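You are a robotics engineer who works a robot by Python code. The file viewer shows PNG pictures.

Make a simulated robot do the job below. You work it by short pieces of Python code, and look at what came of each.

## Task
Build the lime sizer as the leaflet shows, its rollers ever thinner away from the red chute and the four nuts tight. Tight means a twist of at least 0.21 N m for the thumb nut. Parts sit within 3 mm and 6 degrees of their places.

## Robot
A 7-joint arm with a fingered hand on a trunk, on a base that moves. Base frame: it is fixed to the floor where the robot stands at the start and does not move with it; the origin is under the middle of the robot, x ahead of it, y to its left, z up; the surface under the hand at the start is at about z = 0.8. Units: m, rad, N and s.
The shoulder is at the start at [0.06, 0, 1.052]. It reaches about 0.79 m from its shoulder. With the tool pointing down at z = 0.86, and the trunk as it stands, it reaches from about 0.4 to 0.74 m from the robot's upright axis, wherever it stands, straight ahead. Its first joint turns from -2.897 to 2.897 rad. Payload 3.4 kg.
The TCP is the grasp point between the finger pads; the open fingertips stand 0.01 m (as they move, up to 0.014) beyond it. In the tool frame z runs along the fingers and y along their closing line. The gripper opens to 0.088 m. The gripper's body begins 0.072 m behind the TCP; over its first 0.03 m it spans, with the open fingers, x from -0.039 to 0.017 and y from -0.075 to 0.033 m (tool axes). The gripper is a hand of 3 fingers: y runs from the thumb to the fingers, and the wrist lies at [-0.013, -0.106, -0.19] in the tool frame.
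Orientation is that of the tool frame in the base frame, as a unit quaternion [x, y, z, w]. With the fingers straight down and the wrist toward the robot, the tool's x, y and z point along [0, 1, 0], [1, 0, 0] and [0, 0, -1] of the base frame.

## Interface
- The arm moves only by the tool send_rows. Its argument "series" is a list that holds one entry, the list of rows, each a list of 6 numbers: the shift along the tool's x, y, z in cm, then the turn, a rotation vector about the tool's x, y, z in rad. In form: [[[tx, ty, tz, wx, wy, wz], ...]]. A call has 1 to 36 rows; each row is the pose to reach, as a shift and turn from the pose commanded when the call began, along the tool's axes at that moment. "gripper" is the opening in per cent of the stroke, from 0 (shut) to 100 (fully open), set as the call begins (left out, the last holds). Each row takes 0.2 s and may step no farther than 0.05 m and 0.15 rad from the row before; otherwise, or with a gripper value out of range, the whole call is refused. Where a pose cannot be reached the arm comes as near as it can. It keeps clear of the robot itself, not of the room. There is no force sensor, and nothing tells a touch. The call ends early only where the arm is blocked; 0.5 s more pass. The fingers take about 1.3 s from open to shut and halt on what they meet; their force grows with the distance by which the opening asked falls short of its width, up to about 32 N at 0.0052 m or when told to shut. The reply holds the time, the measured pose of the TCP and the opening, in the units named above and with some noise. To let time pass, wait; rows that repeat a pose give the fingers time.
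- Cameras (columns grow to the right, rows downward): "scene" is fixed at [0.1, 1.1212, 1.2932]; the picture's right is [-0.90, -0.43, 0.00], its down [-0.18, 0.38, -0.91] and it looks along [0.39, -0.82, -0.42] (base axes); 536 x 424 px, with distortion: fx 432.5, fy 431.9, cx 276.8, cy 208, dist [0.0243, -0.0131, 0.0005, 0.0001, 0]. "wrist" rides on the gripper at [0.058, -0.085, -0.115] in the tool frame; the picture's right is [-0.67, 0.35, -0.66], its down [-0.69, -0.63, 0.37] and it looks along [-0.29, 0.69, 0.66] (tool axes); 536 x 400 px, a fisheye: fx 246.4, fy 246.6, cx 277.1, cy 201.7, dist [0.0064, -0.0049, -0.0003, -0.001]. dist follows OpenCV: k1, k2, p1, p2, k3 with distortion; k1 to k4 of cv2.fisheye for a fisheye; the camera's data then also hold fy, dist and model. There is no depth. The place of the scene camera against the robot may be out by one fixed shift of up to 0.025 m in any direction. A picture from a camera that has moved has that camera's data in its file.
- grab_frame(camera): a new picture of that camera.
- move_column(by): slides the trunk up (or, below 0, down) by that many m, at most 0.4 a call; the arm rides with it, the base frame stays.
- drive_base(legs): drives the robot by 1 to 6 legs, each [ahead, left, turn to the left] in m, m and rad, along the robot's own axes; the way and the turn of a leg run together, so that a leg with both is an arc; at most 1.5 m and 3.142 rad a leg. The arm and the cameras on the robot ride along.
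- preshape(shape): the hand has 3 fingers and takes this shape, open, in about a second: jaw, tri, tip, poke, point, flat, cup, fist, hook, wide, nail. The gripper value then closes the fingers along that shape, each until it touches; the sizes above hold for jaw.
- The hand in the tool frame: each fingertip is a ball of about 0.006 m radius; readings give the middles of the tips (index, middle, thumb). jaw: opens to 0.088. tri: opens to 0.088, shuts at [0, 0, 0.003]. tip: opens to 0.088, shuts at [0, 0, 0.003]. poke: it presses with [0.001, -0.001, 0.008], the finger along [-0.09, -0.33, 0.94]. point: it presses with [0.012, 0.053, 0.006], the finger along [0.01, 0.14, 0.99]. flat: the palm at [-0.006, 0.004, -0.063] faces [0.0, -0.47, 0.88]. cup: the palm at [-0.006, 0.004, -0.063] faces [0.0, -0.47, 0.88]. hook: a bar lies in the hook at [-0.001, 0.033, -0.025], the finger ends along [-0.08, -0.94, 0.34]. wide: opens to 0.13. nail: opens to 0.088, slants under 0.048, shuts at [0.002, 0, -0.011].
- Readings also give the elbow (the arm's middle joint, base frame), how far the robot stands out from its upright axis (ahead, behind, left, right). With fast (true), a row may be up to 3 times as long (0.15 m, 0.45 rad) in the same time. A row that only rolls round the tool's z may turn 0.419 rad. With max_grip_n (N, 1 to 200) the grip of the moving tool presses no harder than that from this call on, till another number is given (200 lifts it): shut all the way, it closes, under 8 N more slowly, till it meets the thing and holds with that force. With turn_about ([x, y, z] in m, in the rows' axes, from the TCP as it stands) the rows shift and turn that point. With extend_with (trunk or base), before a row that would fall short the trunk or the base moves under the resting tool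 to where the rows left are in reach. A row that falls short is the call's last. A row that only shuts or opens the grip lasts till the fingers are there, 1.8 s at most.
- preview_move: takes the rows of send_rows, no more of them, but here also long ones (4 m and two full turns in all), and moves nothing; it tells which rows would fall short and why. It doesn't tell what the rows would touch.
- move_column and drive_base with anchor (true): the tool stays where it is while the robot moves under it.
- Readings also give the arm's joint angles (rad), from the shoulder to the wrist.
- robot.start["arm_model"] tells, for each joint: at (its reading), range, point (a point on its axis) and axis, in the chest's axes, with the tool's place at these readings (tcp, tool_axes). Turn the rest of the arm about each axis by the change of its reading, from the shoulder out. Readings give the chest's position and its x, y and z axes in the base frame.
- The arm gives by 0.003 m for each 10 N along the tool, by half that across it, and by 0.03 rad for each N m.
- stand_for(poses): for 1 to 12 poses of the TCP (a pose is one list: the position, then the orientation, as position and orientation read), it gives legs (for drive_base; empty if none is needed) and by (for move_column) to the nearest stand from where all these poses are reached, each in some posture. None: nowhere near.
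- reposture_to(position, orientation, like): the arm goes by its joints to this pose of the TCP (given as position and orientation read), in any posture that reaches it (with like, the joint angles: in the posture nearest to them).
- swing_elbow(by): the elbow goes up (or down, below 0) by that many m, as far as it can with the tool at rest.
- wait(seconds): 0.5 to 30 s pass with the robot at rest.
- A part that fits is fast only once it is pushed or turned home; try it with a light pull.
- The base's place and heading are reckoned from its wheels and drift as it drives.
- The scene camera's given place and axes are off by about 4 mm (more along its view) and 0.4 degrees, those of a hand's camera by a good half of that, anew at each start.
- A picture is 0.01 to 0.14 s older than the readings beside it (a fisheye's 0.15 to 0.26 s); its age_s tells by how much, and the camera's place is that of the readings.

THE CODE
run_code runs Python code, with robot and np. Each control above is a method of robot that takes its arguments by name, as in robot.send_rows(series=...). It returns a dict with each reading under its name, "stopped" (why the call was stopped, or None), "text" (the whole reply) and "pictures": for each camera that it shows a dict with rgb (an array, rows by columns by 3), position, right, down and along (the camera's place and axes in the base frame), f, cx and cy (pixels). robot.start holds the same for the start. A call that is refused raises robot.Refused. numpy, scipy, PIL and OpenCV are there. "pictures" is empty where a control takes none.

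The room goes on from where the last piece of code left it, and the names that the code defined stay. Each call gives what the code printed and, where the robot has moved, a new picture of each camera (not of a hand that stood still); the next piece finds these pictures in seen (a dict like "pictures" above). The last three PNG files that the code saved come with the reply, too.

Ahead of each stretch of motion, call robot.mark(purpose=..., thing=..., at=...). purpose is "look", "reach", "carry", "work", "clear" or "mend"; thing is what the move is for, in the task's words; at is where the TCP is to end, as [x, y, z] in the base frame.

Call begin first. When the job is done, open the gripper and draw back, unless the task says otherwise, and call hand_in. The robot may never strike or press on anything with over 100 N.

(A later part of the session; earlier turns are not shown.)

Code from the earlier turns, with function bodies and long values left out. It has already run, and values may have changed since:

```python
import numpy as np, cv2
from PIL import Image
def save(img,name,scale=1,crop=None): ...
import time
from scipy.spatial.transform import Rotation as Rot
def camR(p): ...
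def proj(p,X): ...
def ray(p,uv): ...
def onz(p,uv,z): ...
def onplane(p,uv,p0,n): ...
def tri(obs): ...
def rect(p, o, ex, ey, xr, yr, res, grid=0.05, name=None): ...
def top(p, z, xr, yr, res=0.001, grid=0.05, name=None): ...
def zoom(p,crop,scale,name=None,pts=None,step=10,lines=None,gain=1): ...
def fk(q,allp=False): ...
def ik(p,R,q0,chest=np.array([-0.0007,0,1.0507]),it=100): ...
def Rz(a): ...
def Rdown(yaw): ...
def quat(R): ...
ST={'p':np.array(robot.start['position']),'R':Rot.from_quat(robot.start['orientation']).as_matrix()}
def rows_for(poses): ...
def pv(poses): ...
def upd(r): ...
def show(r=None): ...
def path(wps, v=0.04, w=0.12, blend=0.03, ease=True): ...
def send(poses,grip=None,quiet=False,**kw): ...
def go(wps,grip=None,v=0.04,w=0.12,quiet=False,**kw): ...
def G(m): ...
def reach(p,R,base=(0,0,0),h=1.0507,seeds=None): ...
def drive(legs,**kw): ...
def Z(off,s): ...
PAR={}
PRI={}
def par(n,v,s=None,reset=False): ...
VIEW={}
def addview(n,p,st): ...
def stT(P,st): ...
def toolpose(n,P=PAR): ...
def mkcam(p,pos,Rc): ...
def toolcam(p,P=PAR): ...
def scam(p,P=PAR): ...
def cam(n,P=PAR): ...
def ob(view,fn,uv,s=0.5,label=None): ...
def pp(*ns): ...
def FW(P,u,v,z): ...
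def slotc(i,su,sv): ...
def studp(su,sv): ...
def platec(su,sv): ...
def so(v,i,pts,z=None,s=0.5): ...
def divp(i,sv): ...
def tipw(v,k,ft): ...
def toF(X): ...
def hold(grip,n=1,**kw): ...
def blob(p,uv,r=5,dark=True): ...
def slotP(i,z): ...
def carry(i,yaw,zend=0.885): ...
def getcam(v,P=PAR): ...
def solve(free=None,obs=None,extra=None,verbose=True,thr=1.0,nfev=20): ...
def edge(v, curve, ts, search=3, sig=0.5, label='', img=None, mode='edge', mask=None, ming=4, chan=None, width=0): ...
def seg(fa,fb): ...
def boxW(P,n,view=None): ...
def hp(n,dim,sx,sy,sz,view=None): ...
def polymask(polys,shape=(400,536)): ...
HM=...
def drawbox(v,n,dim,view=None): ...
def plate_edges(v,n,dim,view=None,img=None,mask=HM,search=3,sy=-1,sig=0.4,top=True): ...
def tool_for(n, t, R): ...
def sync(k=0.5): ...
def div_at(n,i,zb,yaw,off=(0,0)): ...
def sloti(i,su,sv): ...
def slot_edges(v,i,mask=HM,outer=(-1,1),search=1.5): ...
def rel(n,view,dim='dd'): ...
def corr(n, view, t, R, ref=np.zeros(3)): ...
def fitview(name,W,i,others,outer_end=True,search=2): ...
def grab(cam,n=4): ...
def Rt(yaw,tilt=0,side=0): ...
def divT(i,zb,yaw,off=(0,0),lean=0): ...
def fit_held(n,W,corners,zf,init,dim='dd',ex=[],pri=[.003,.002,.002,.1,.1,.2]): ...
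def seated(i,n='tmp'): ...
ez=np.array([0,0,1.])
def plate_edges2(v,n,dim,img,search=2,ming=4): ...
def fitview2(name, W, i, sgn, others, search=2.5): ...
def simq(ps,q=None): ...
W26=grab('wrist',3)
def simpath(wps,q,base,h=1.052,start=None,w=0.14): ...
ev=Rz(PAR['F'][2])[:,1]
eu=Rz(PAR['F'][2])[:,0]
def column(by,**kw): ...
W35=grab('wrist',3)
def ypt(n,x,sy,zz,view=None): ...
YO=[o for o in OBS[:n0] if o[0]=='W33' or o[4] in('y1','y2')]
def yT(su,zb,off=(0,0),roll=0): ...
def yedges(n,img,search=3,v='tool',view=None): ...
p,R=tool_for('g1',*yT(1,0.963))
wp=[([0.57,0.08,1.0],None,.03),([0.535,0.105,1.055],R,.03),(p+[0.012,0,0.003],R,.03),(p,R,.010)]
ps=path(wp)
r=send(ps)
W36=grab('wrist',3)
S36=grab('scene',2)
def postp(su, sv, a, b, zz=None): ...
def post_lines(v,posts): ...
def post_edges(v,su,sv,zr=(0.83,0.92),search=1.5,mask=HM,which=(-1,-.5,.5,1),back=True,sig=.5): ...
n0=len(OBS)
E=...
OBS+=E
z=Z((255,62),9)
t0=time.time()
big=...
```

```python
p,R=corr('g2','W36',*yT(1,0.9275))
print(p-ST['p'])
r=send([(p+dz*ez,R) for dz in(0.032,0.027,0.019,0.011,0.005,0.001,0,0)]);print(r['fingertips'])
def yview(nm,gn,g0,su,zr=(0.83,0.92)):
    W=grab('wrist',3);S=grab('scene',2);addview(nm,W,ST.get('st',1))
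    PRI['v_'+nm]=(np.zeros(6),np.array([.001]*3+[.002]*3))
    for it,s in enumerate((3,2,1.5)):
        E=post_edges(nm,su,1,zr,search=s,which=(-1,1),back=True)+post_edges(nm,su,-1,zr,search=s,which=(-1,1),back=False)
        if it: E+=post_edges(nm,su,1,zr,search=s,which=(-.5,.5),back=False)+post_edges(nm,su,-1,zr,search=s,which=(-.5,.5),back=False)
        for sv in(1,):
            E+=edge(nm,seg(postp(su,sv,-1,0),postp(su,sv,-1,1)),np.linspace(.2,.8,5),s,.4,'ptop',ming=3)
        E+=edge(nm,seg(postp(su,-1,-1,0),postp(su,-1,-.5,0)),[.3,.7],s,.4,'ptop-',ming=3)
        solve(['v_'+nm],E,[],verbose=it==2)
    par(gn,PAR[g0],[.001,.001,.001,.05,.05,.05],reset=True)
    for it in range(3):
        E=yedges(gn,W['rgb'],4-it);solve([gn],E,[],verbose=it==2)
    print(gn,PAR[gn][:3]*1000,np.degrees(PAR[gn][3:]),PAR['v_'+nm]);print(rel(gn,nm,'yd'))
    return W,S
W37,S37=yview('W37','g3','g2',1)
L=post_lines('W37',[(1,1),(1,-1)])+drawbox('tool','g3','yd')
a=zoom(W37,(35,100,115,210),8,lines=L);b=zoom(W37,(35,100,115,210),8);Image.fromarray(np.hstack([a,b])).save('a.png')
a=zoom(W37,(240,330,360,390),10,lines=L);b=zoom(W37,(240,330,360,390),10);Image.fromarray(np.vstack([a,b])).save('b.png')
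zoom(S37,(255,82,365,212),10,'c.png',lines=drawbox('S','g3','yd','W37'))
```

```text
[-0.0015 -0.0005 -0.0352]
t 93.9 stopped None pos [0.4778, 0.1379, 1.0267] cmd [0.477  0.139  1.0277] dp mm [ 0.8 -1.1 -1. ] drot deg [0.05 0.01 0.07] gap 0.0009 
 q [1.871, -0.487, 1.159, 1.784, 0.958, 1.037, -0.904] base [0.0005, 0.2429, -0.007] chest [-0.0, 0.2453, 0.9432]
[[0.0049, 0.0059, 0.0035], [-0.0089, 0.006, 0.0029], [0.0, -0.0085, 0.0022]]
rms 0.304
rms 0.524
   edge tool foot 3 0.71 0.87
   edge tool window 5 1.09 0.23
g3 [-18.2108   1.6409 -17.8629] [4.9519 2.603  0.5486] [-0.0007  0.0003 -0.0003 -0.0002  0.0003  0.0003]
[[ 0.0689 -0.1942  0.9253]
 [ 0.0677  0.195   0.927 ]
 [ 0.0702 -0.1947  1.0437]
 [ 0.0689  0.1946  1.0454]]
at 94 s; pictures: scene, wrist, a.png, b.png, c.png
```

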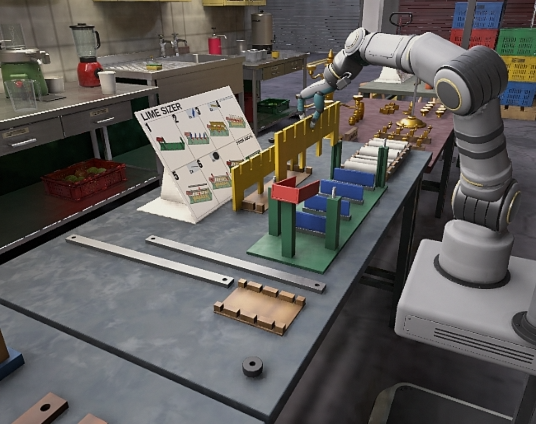

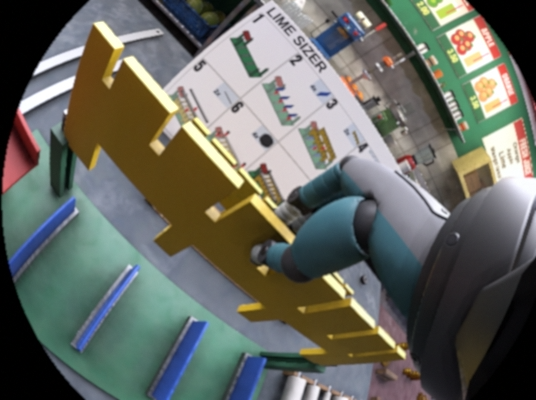

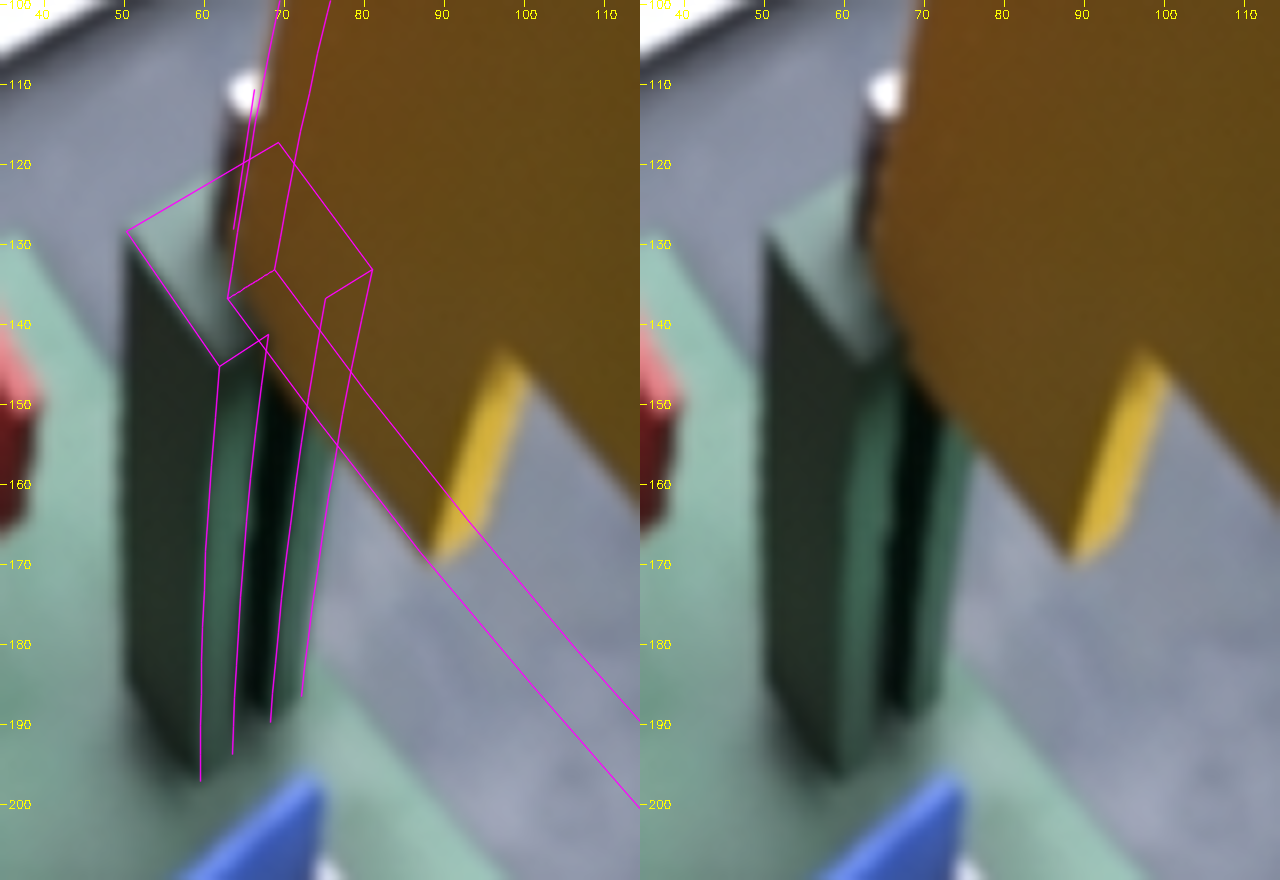

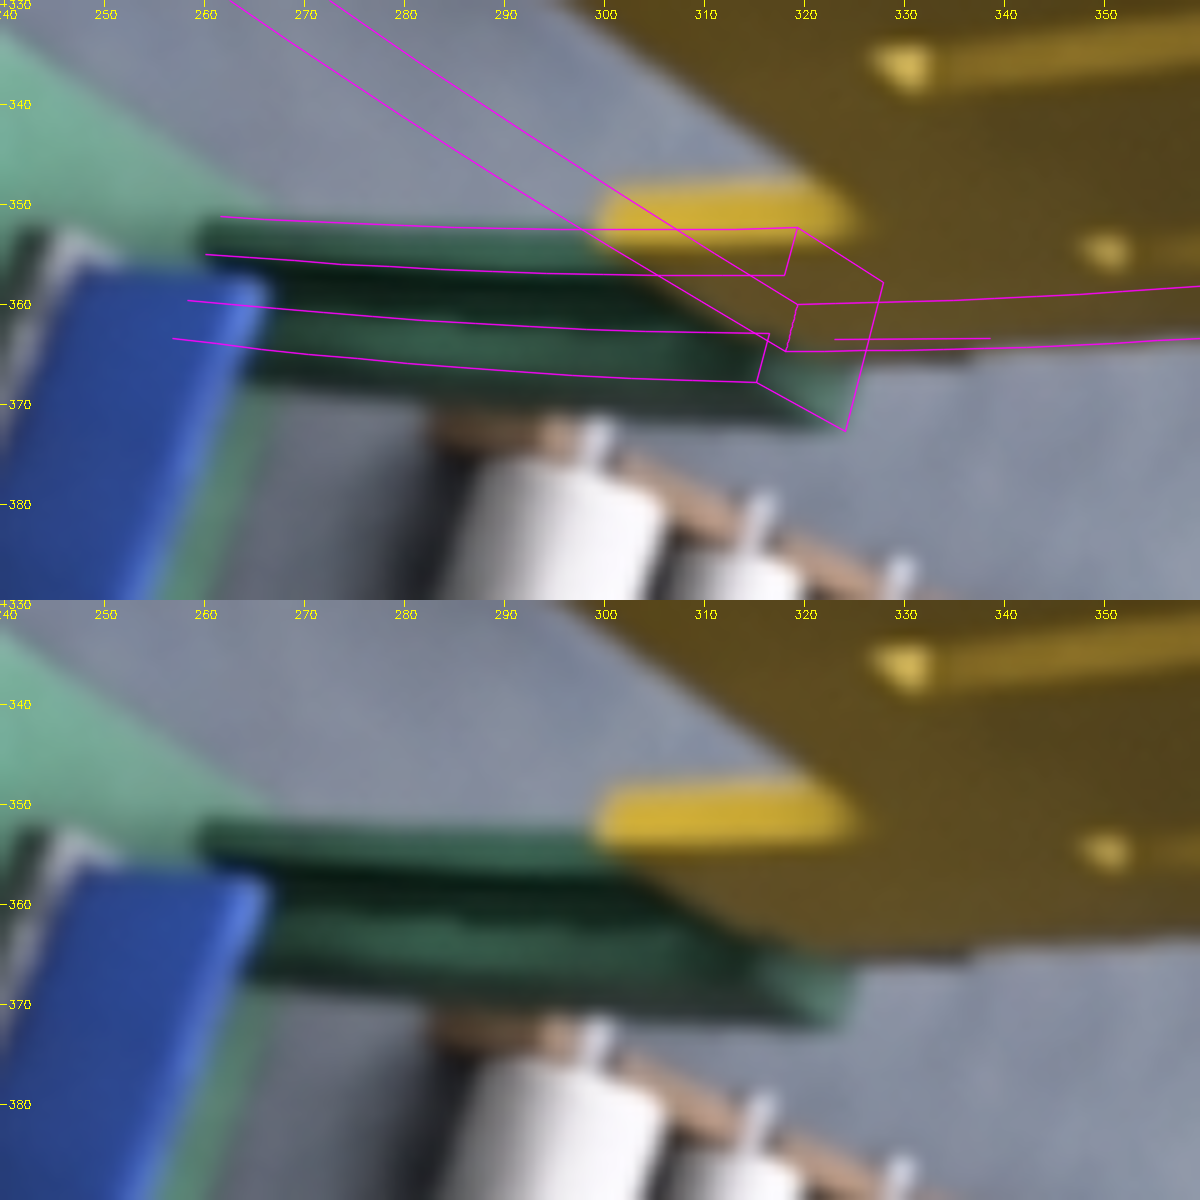

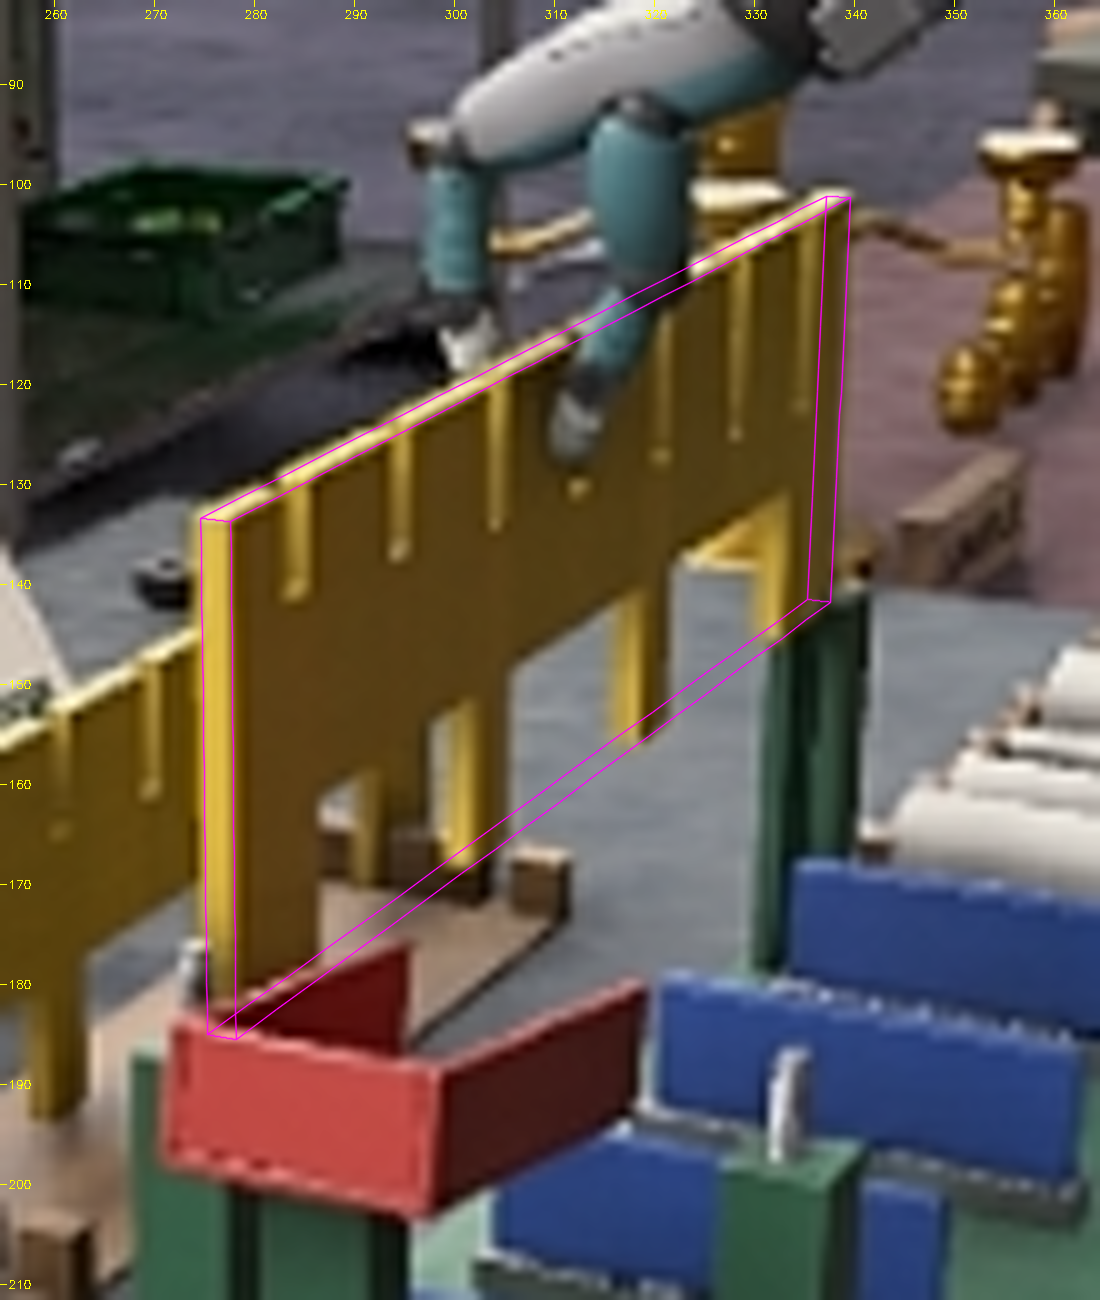

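```python
p,R=corr('g3','W37',*yT(1,0.9262,(-0.0006,0)));print(p-ST['p'],np.degrees(Rot.from_matrix(R@ST['R'].T).as_rotvec()))
robot.mark(purpose='work',thing='yellow side plate 1 into the far grooves',at=(p-0.12*ez).tolist())
r=send([(p-dz*ez,R) for dz in(-0.0005,0,0.0015,0.004,0.007,0.010,0.010)]);print(r['fingertips'])
W38,S38=yview('W38','g4','g3',1,(0.82,0.90))
L=post_lines('W38',[(1,1),(1,-1)])+drawbox('tool','g4','yd')
a=zoom(W38,(35,90,115,200),8,lines=L);b=zoom(W38,(35,90,115,200),8);Image.fromarray(np.hstack([a,b])).save('a.png')
a=zoom(W38,(240,330,360,390),10,lines=L);b=zoom(W38,(240,330,360,390),10);Image.fromarray(np.vstack([a,b])).save('b.png')
```

```text
[ 0.0004 -0.     -0.    ] [-0.2577 -0.5886 -0.186 ]
t 95.5 stopped None pos [0.4775, 0.1401, 1.0165] cmd [0.4774 0.139  1.0177] dp mm [ 0.1  1.1 -1.2] drot deg [-0.01 -0.05 -0.07] gap 0.0009 
 q [1.84, -0.496, 1.147, 1.831, 0.977, 0.993, -0.923] base [0.0005, 0.2429, -0.007] chest [-0.0, 0.2452, 0.9431]
[[0.0049, 0.0059, 0.0035], [-0.0089, 0.006, 0.0029], [0.0, -0.0085, 0.0022]]
rms 0.288
rms 0.39
g4 [-17.7567   1.7512 -17.9828] [4.8874 2.2936 0.3496] [ 0.0007  0.0007  0.0003  0.0001 -0.0005  0.0004]
[[ 0.0698 -0.1938  0.9183]
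 [ 0.07    0.1954  0.916 ]
 [ 0.0695 -0.1931  1.0367]
 [ 0.0697  0.1961  1.0344]]
at 96 s; pictures: scene, wrist, a.png, b.png
```

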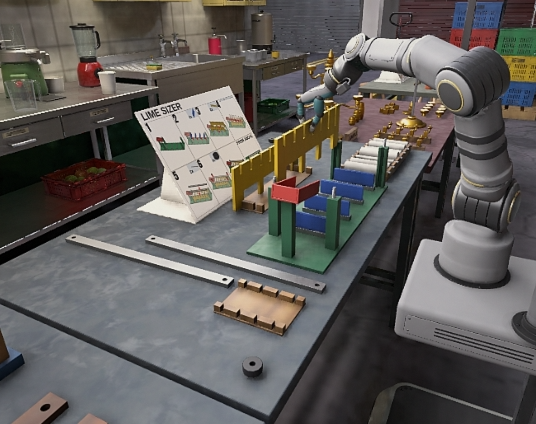

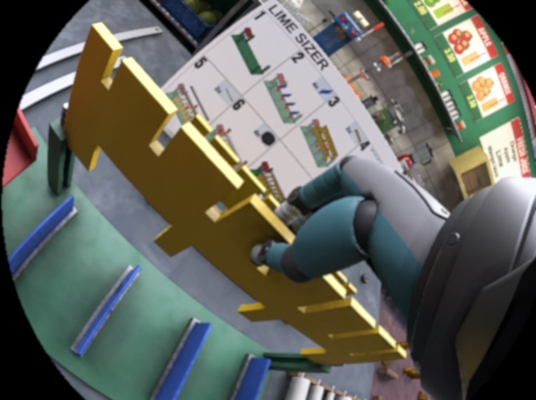

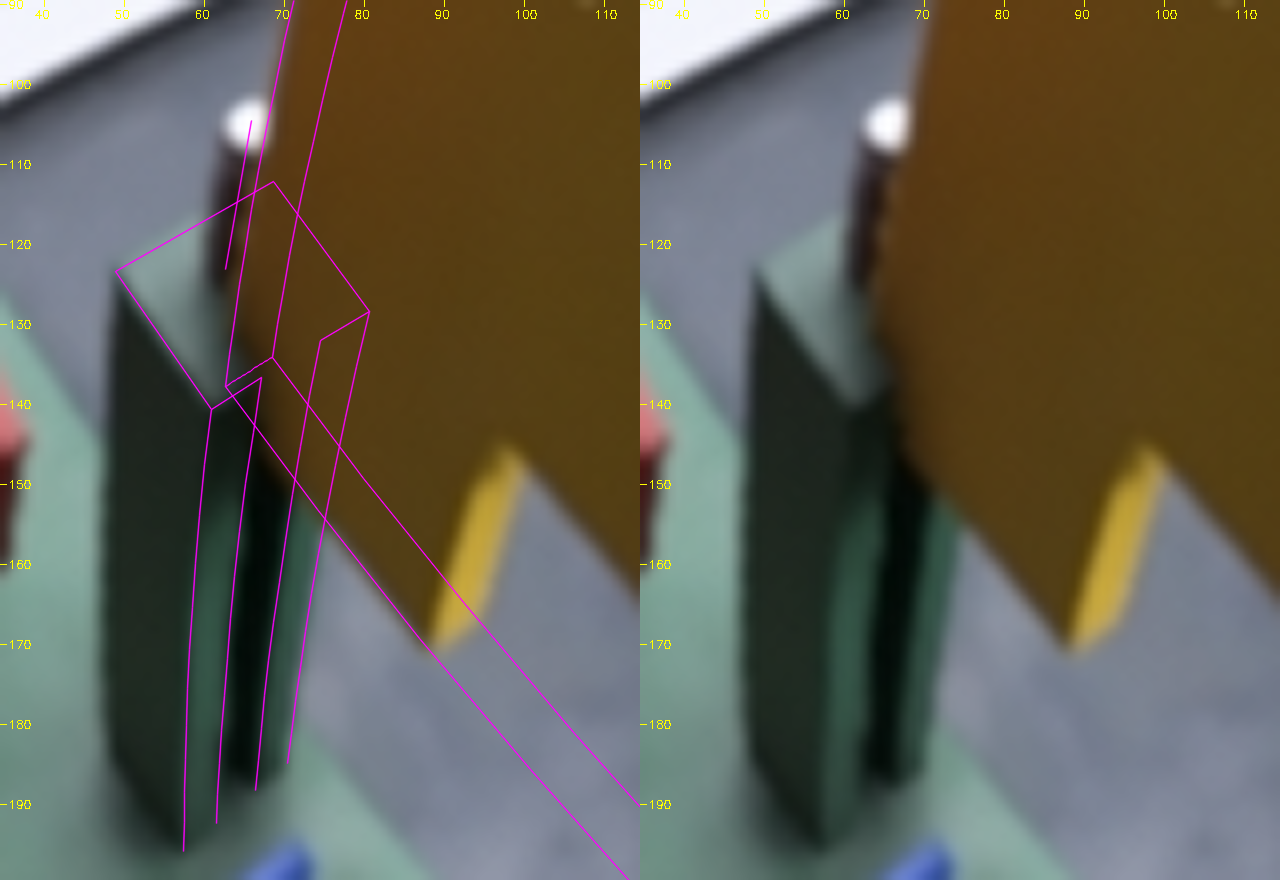

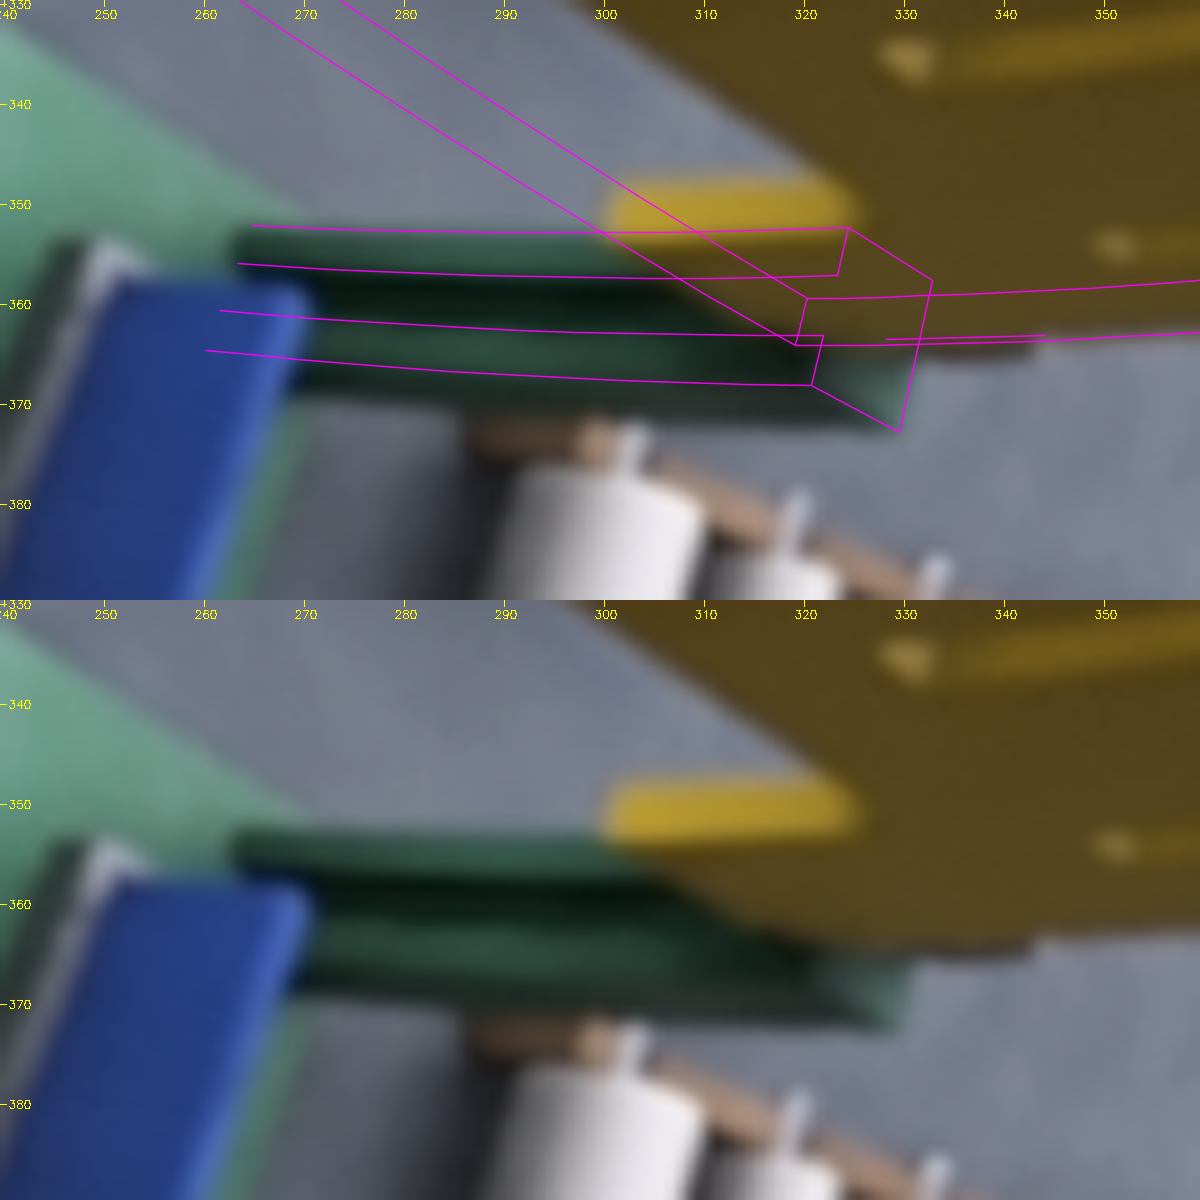

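```python
p,R=corr('g4','W38',*yT(1,0.9172,(-0.0003,0)));print(p-ST['p'])
r=send([(p-dz*ez,R) for dz in(0.004,0.011,0.018)])
if ST['mp'][2]-ST['p'][2]<0.003:
    W=grab('wrist',2);par('g5',PAR['g4'],[.001,.001,.001,.05,.05,.05],reset=True)
    for it in range(2):solve(['g5'],yedges('g5',W['rgb'],4-it),[],verbose=False)
    d=np.degrees(PAR['g5'][3:]-PAR['g4'][3:]);print(d)
    if np.abs(d).max()<1.2:
        r=send([(p-dz*ez,R) for dz in(0.028,0.042,0.057,0.072,0.086,0.098,0.106,0.111,0.113)])
W39=grab('wrist',2);S39=grab('scene',2)
save(W39['rgb'],'a.png',2);zoom(S39,(255,112,395,252),9,'c.png')
```

```text
[ 0.0003 -0.0014  0.0001]
t 96.5 stopped None pos [0.478, 0.1363, 1.0002] cmd [0.4776 0.1376 0.9998] dp mm [ 0.4 -1.3  0.4] drot deg [ 0.3  -0.03 -0.08] gap 0.0009 
 q [1.843, -0.473, 1.176, 1.873, 0.986, 0.946, -0.949] base [0.0005, 0.2429, -0.007] chest [-0.0, 0.2452, 0.9431]
[-0.2162  0.2853 -0.0234]
t 98.5 stopped None pos [0.4786, 0.1364, 0.9083] cmd [0.4776 0.1376 0.9048] dp mm [ 1.  -1.2  3.5] drot deg [ 0.06 -0.27 -0.24] gap 0.0009 
 q [1.922, -0.377, 1.4, 2.094, 1.126, 0.651, -1.168] base [0.0005, 0.2428, -0.007] chest [-0.0007, 0.2451, 0.942]
at 98 s; pictures: scene, wrist, a.png, c.png
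```

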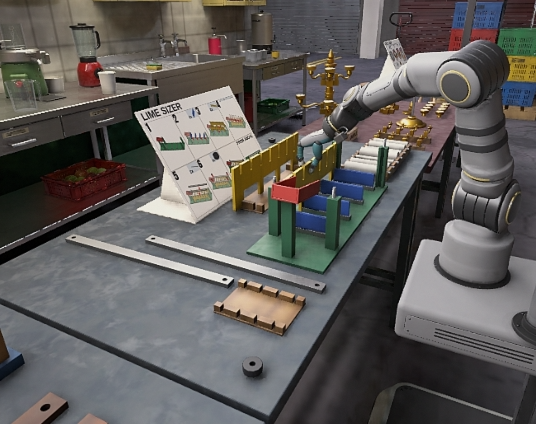

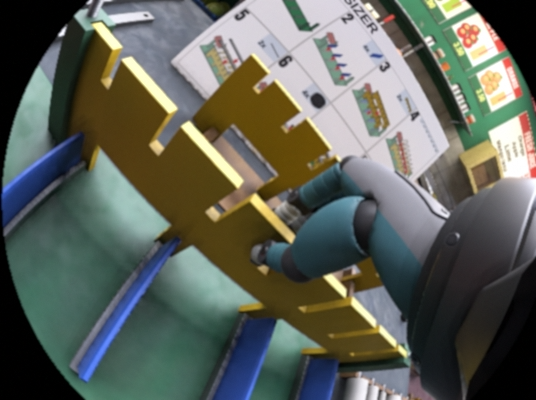

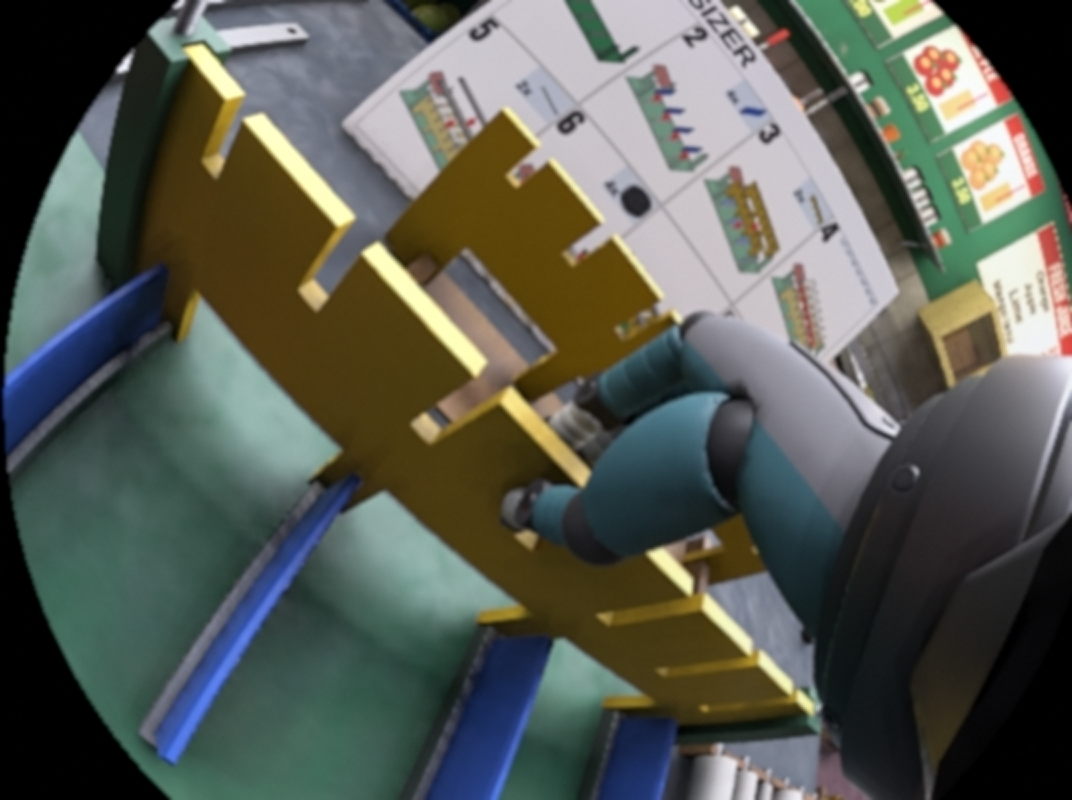

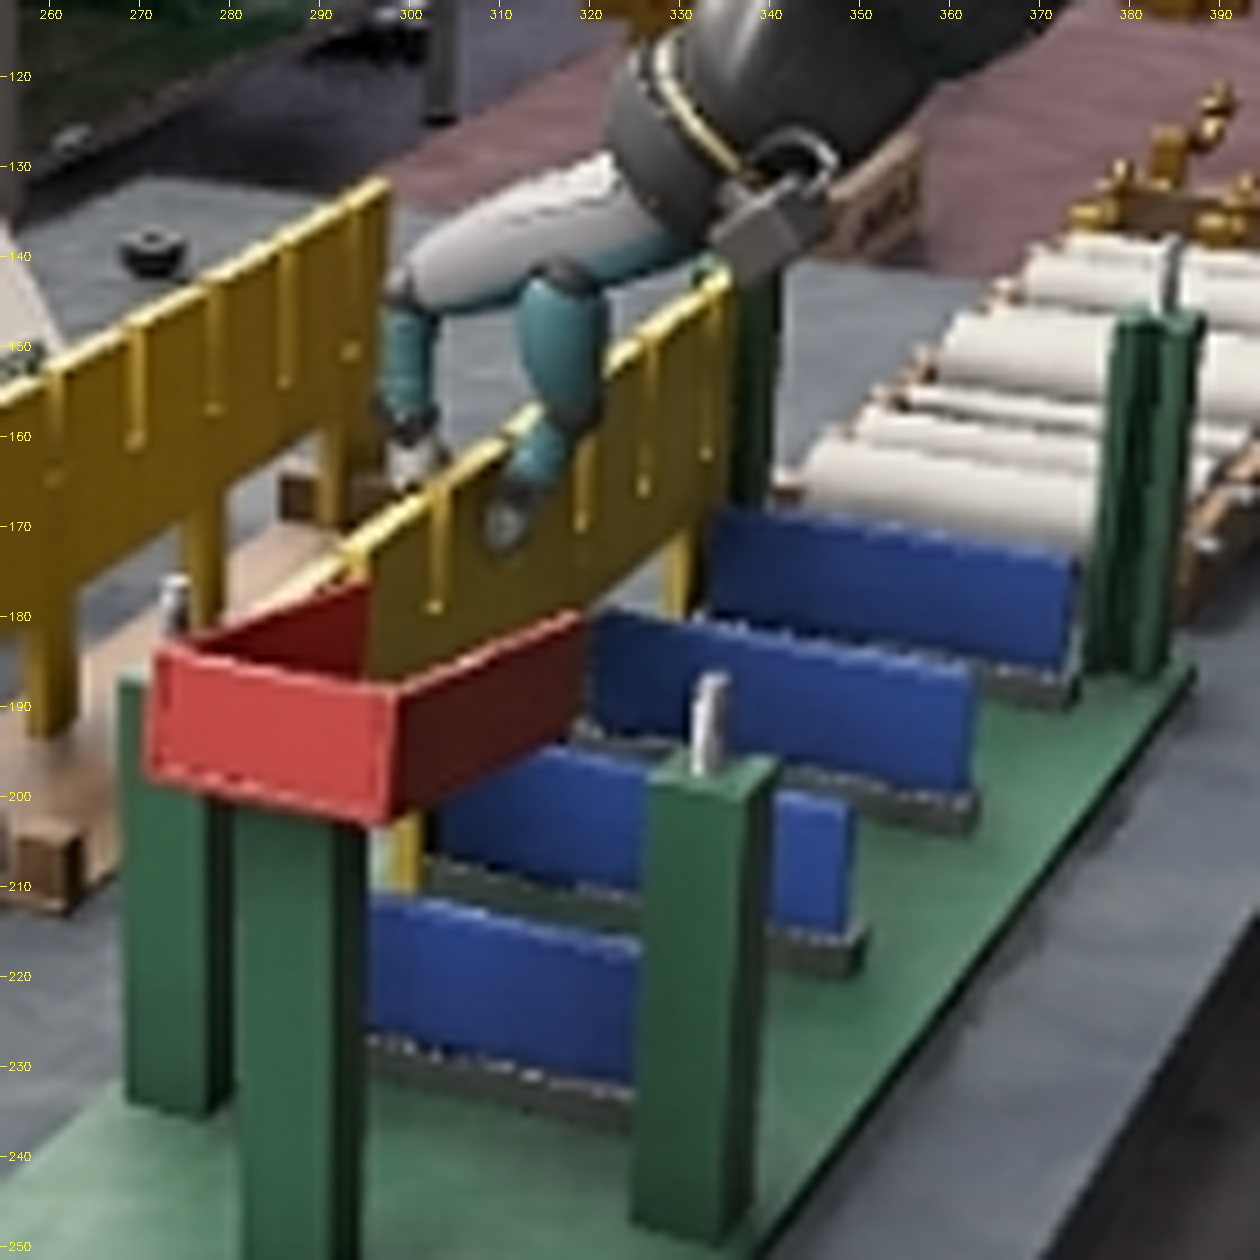

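```python
p0=ST['p']+[0,0,0.0035]
g=PAR['y2'][:3]+0.0165*ev-0.0015*eu-0.017*ez
robot.mark(purpose='clear',thing='yellow side plate 1',at=(p0+0.05*ez).tolist())
r=send([(p0+dz*ez,ST['R']) for dz in(0,0.001,0.008,0.025,0.045)],grip=G(0.022),quiet=True)
robot.mark(purpose='reach',thing='yellow side plate 2',at=g.tolist())
wp=[([0.52,0.12,0.975],None,.035),(g+[-0.015,0.005,0.06],Rt(0,4.5),.04),(g+0.032*ez,None,.025),(g,None,.012)]
ps=path(wp);print(pv(ps));o=simq(ps)
r=send(ps)
W40=grab('wrist',2)
par('g6',[-0.0165,0.003,-0.018,0.08,0,0],[.003,.003,.003,.05,.05,.05],reset=True)
for it in range(3):solve(['g6'],yedges('g6',W40['rgb'],5-it),[],verbose=it==2)
print(PAR['g6']);zoom(W40,(30,10,420,400),3,'a.png',lines=drawbox('tool','g6','yd'))
```

```text
every row is in reach
fingertips at the last pose, as now bent (base frame): [[0.647, 0.077, 0.902], [0.647, 0.063, 0.902], [0.612, 0.073, 0.901]]
sim: q end [ 2.85 -0.97  1.88  1.24  1.49  1.05 -0.98] max err 0.0001 elbow end [0.281 0.277 1.081] min elbow z 1.081 max step 0.29
t 102.2 stopped None pos [0.6296, 0.0733, 0.9036] cmd [0.6304 0.0729 0.9057] dp mm [-0.8  0.4 -2.1] drot deg [ 0.06 -0.2   0.07] gap 0.0226 
 q [2.847, -0.962, 1.888, 1.248, 1.485, 1.044, -0.988] base [0.0005, 0.2428, -0.007] chest [0.0014, 0.2447, 0.9408]
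rms 0.374
   edge tool foot 1 -1.68 0.0
[-0.0181  0.0025 -0.0169  0.0744  0.0011  0.0018]
at 102 s; pictures: scene, wrist, a.png
```

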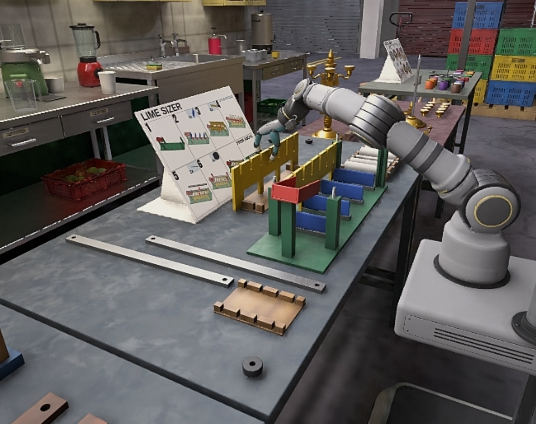

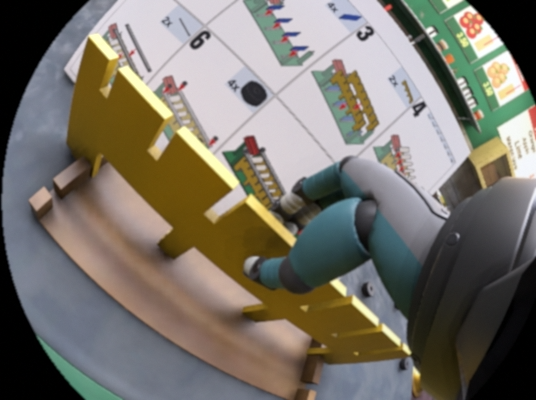

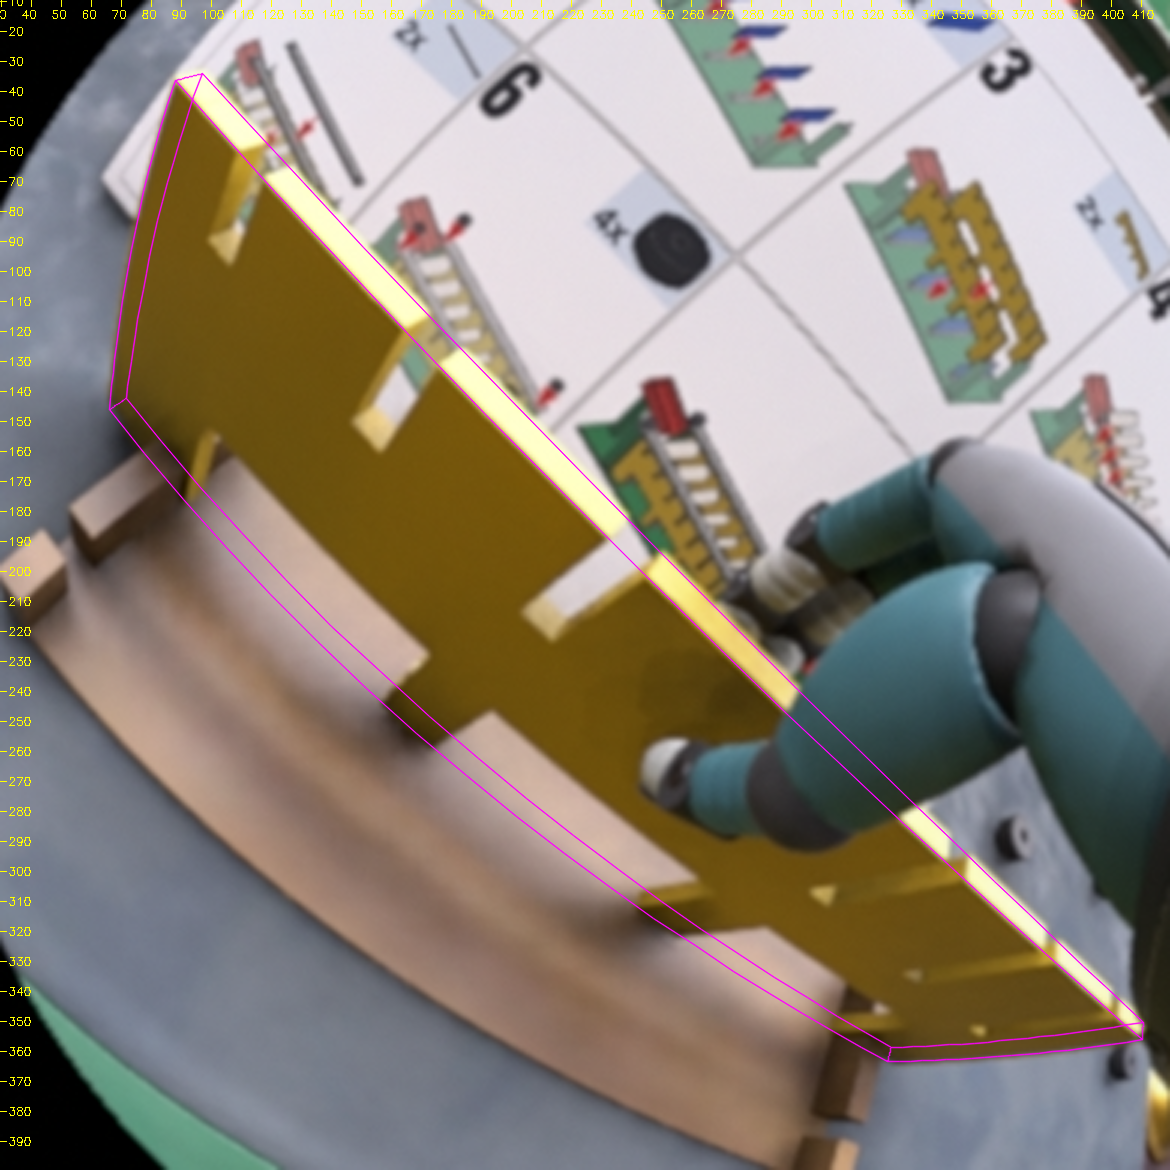

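```python
import inspect
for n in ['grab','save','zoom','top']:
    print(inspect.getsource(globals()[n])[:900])
PAR['gx']=np.array([-0.0181,0.0016,-0.018,0.083,0.02,0.008])
pT,RT=tool_for('gx',*yT(-1,0.963));print(pT,RT)
R0=ST['R']
wps=[(ST['p']+[0,0,0.045],R0,0.015),((0.631,0.07,0.99),R0),((0.58,0.085,1.085),R0),((0.46,0.115,1.10),RT),(pT+[0,0,0.012],RT),(pT,RT,0.01)]
ps=path(wps);print(len(ps));o=simq(ps)
for a in o[::2]:print(np.round(a[0],2),np.round(a[2],3))
print(pv(ps))
```

```text
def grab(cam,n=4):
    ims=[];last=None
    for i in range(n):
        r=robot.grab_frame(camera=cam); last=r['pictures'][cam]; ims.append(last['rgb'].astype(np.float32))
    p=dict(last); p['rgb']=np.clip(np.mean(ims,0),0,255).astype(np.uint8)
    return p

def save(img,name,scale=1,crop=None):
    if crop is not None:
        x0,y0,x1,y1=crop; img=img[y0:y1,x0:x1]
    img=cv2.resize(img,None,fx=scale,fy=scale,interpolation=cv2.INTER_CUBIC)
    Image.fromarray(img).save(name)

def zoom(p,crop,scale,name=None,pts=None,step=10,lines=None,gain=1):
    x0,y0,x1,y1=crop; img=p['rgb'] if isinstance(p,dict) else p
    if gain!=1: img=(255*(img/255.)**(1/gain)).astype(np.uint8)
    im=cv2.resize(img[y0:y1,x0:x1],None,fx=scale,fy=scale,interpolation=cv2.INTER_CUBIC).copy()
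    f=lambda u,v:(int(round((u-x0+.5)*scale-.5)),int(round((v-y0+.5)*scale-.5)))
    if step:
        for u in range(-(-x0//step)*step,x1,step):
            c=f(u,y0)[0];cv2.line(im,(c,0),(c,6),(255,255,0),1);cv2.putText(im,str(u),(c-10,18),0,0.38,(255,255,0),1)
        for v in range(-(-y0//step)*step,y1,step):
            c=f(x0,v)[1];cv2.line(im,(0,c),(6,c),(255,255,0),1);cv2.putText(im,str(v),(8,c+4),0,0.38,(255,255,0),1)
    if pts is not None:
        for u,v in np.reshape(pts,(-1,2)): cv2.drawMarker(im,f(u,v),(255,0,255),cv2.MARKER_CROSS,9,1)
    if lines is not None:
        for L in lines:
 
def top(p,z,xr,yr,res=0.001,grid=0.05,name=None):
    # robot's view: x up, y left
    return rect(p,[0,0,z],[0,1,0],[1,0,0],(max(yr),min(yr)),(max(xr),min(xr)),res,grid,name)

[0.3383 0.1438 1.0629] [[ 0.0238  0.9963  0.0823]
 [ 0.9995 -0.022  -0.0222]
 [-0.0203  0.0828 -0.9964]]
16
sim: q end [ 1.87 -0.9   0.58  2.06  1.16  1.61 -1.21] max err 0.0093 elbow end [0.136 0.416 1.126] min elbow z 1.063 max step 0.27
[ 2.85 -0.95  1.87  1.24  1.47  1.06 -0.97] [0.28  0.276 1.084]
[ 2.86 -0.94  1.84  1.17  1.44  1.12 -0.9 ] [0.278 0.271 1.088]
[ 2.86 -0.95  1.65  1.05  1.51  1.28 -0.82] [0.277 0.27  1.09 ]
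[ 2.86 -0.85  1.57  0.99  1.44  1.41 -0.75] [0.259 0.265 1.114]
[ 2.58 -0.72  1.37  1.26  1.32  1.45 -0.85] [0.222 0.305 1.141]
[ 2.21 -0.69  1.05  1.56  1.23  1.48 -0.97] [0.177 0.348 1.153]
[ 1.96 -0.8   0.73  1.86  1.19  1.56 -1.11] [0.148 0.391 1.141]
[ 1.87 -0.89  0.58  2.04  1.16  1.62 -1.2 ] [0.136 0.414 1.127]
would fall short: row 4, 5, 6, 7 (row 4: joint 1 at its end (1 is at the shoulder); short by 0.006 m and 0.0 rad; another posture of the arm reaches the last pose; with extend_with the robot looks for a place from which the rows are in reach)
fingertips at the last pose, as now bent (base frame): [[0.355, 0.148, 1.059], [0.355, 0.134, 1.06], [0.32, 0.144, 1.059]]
at 102 s; pictures: scene, wrist
```

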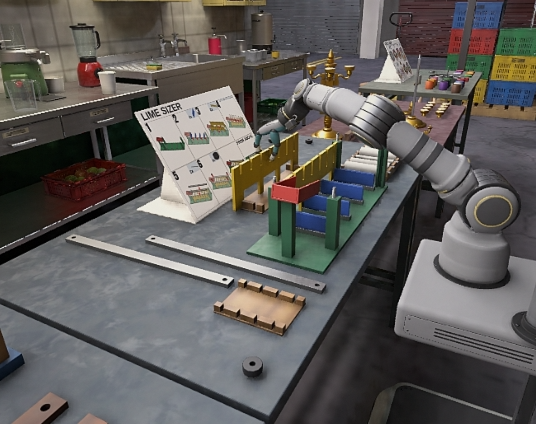

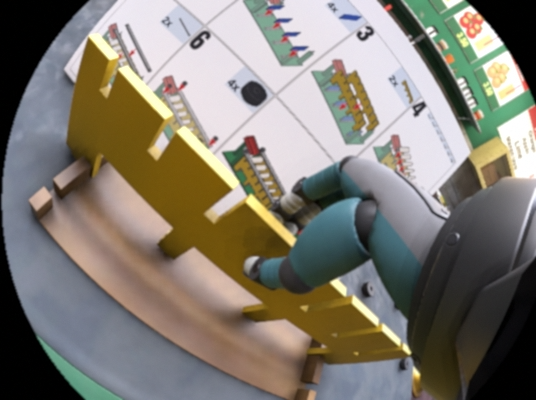

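```python
for top_ in [((0.55,0.09,1.07),),((0.545,0.095,1.08),),((0.53,0.095,1.085),)]:
    wps=[(ST['p']+[0,0,0.04],R0,0.015),(top_[0],R0),((0.45,0.115,1.092),RT),(pT+[0.015,0,0.025],RT),(pT+[0,0,0.012],RT,0.015),(pT,RT,0.008)]
    ps=path(wps);print(len(ps));o=simq(ps)
    print(pv(ps))
```

```text
16
sim: q end [ 1.73 -0.83  0.55  2.06  1.08  1.51 -1.16] max err 0.0001 elbow end [0.108 0.411 1.139] min elbow z 1.084 max step 0.23
every row is in reach
fingertips at the last pose, as now bent (base frame): [[0.355, 0.148, 1.059], [0.355, 0.134, 1.06], [0.32, 0.144, 1.059]]
16
sim: q end [ 1.73 -0.83  0.55  2.06  1.07  1.51 -1.16] max err 0.0001 elbow end [0.107 0.411 1.139] min elbow z 1.084 max step 0.24
every row is in reach
fingertips at the last pose, as now bent (base frame): [[0.355, 0.148, 1.059], [0.355, 0.134, 1.06], [0.32, 0.144, 1.059]]
16
sim: q end [ 1.73 -0.83  0.55  2.06  1.08  1.51 -1.16] max err 0.0001 elbow end [0.107 0.411 1.139] min elbow z 1.084 max step 0.25
every row is in reach
fingertips at the last pose, as now bent (base frame): [[0.355, 0.148, 1.059], [0.355, 0.134, 1.06], [0.32, 0.144, 1.059]]
at 102 s; pictures: scene, wrist
```

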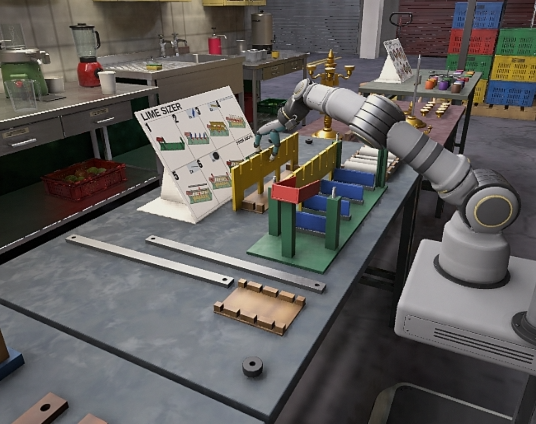

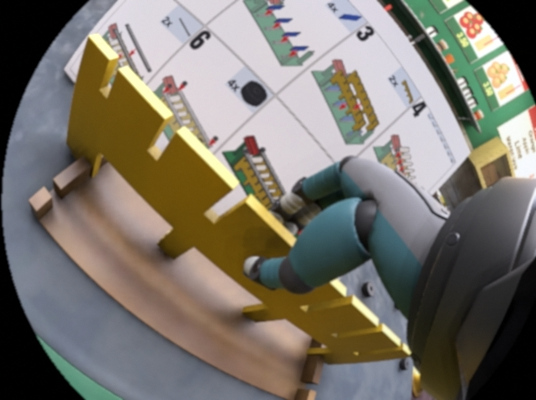

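```python
robot.mark(purpose='reach',thing='second yellow side plate',at=list(map(float,ST['p'])))
hold(0,max_grip_n=200)
robot.mark(purpose='carry',thing='second yellow side plate',at=[0.338,0.144,0.908])
go([(ST['p']+[0,0,0.04],R0)],v=0.012)
W=grab('wrist',3)
par('g7',PAR['gx'],[.001,.001,.001,.05,.05,.05],reset=True)
for it in range(3):
    E=yedges('g7',W['rgb'],5-it);solve(['g7'],E,[],verbose=it==2)
print(PAR['g7'][:3]*1000,np.degrees(PAR['g7'][3:]))
VIEW.keys()
```

```text
t 104.3 stopped None pos [0.6294, 0.073, 0.9036] cmd [0.6304 0.0729 0.9057] dp mm [-1.   0.1 -2.1] drot deg [ 0.06 -0.2   0.07] gap 0.0004 
 q [2.847, -0.96, 1.887, 1.251, 1.485, 1.044, -0.988] base [0.0005, 0.2429, -0.007] chest [0.0016, 0.2447, 0.9407]
t 105.8 stopped None pos [0.6287, 0.0727, 0.9468] cmd [0.6304 0.0729 0.9457] dp mm [-1.7 -0.2  1.1] drot deg [ 0.14 -0.28  0.08] gap 0.0002 
 q [2.864, -0.948, 1.805, 1.155, 1.466, 1.145, -0.902] base [0.0005, 0.2429, -0.007] chest [0.0016, 0.2447, 0.9405]
rms 0.188
   edge tool foot 2 -0.72 0.31
[-19.0265   2.2356 -18.2608] [ 4.9136  4.2035 -1.874 ]
at 106 s; pictures: scene, wrist
```

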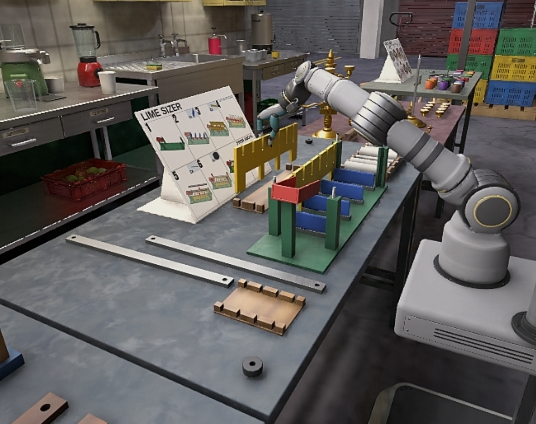

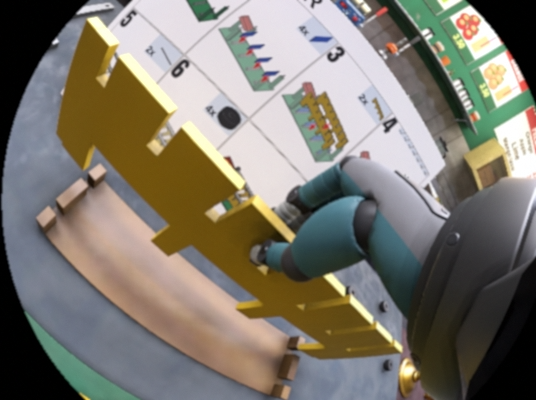

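```python
pT,RT=tool_for('g7',*yT(-1,0.966));print(pT)
wps=[((0.545,0.095,1.082),RT),((0.45,0.115,1.095),RT),(pT+[0.015,0,0.025],RT),(pT+[0,0,0.010],RT,0.015),(pT,RT,0.008)]
ps=path(wps,v=0.032);ps.append(ps[-1]);o=simq(ps)
th,Rh=boxW(PAR,'g7');d=PAR['yd']
for a,b in ps:
    print(np.round(a,3),[np.round(a+b@(th+Rh@np.array([s*d[0]/2,0,d[2]])),3) for s in(-1,1)])
print(pv(ps))
```

```text
[0.3385 0.1438 1.0647]
sim: q end [ 1.74 -0.89  0.55  2.07  1.08  1.49 -1.14] max err 0.0001 elbow end [0.112 0.422 1.127] min elbow z 1.093 max step 0.17
[0.622 0.075 0.959] [array([ 0.622, -0.13 ,  0.847]), array([0.621, 0.258, 0.872])]
[0.605 0.079 0.986] [array([ 0.603, -0.128,  0.877]), array([0.606, 0.261, 0.897])]
[0.588 0.084 1.013] [array([ 0.585, -0.125,  0.907]), array([0.59 , 0.264, 0.921])]
[0.572 0.088 1.039] [array([ 0.568, -0.122,  0.935]), array([0.575, 0.267, 0.944])]
[0.555 0.092 1.066] [array([ 0.549, -0.119,  0.965]), array([0.56 , 0.27 , 0.969])]
[0.533 0.098 1.084] [array([ 0.526, -0.115,  0.985]), array([0.538, 0.275, 0.985])]
[0.501 0.104 1.088] [array([ 0.495, -0.108,  0.989]), array([0.507, 0.281, 0.989])]
[0.47  0.111 1.092] [array([ 0.464, -0.101,  0.994]), array([0.476, 0.288, 0.994])]
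[0.439 0.118 1.094] [array([ 0.433, -0.094,  0.996]), array([0.445, 0.295, 0.996])]
[0.409 0.127 1.093] [array([ 0.402, -0.085,  0.994]), array([0.414, 0.304, 0.994])]
[0.378 0.136 1.091] [array([ 0.371, -0.076,  0.992]), array([0.383, 0.313, 0.992])]
[0.352 0.144 1.088] [array([ 0.345, -0.068,  0.989]), array([0.357, 0.321, 0.989])]
[0.341 0.144 1.077] [array([ 0.335, -0.068,  0.979]), array([0.347, 0.321, 0.979])]
[0.338 0.144 1.069] [array([ 0.332, -0.068,  0.97 ]), array([0.344, 0.321, 0.97 ])]
[0.338 0.144 1.065] [array([ 0.332, -0.068,  0.966]), array([0.344, 0.321, 0.966])]
[0.338 0.144 1.065] [array([ 0.332, -0.068,  0.966]), array([0.344, 0.321, 0.966])]
every row is in reach
fingertips at the last pose, as now bent (base frame): [[0.345, 0.149, 1.061], [0.345, 0.134, 1.061], [0.33, 0.144, 1.061]]
at 106 s; pictures: scene, wrist
```

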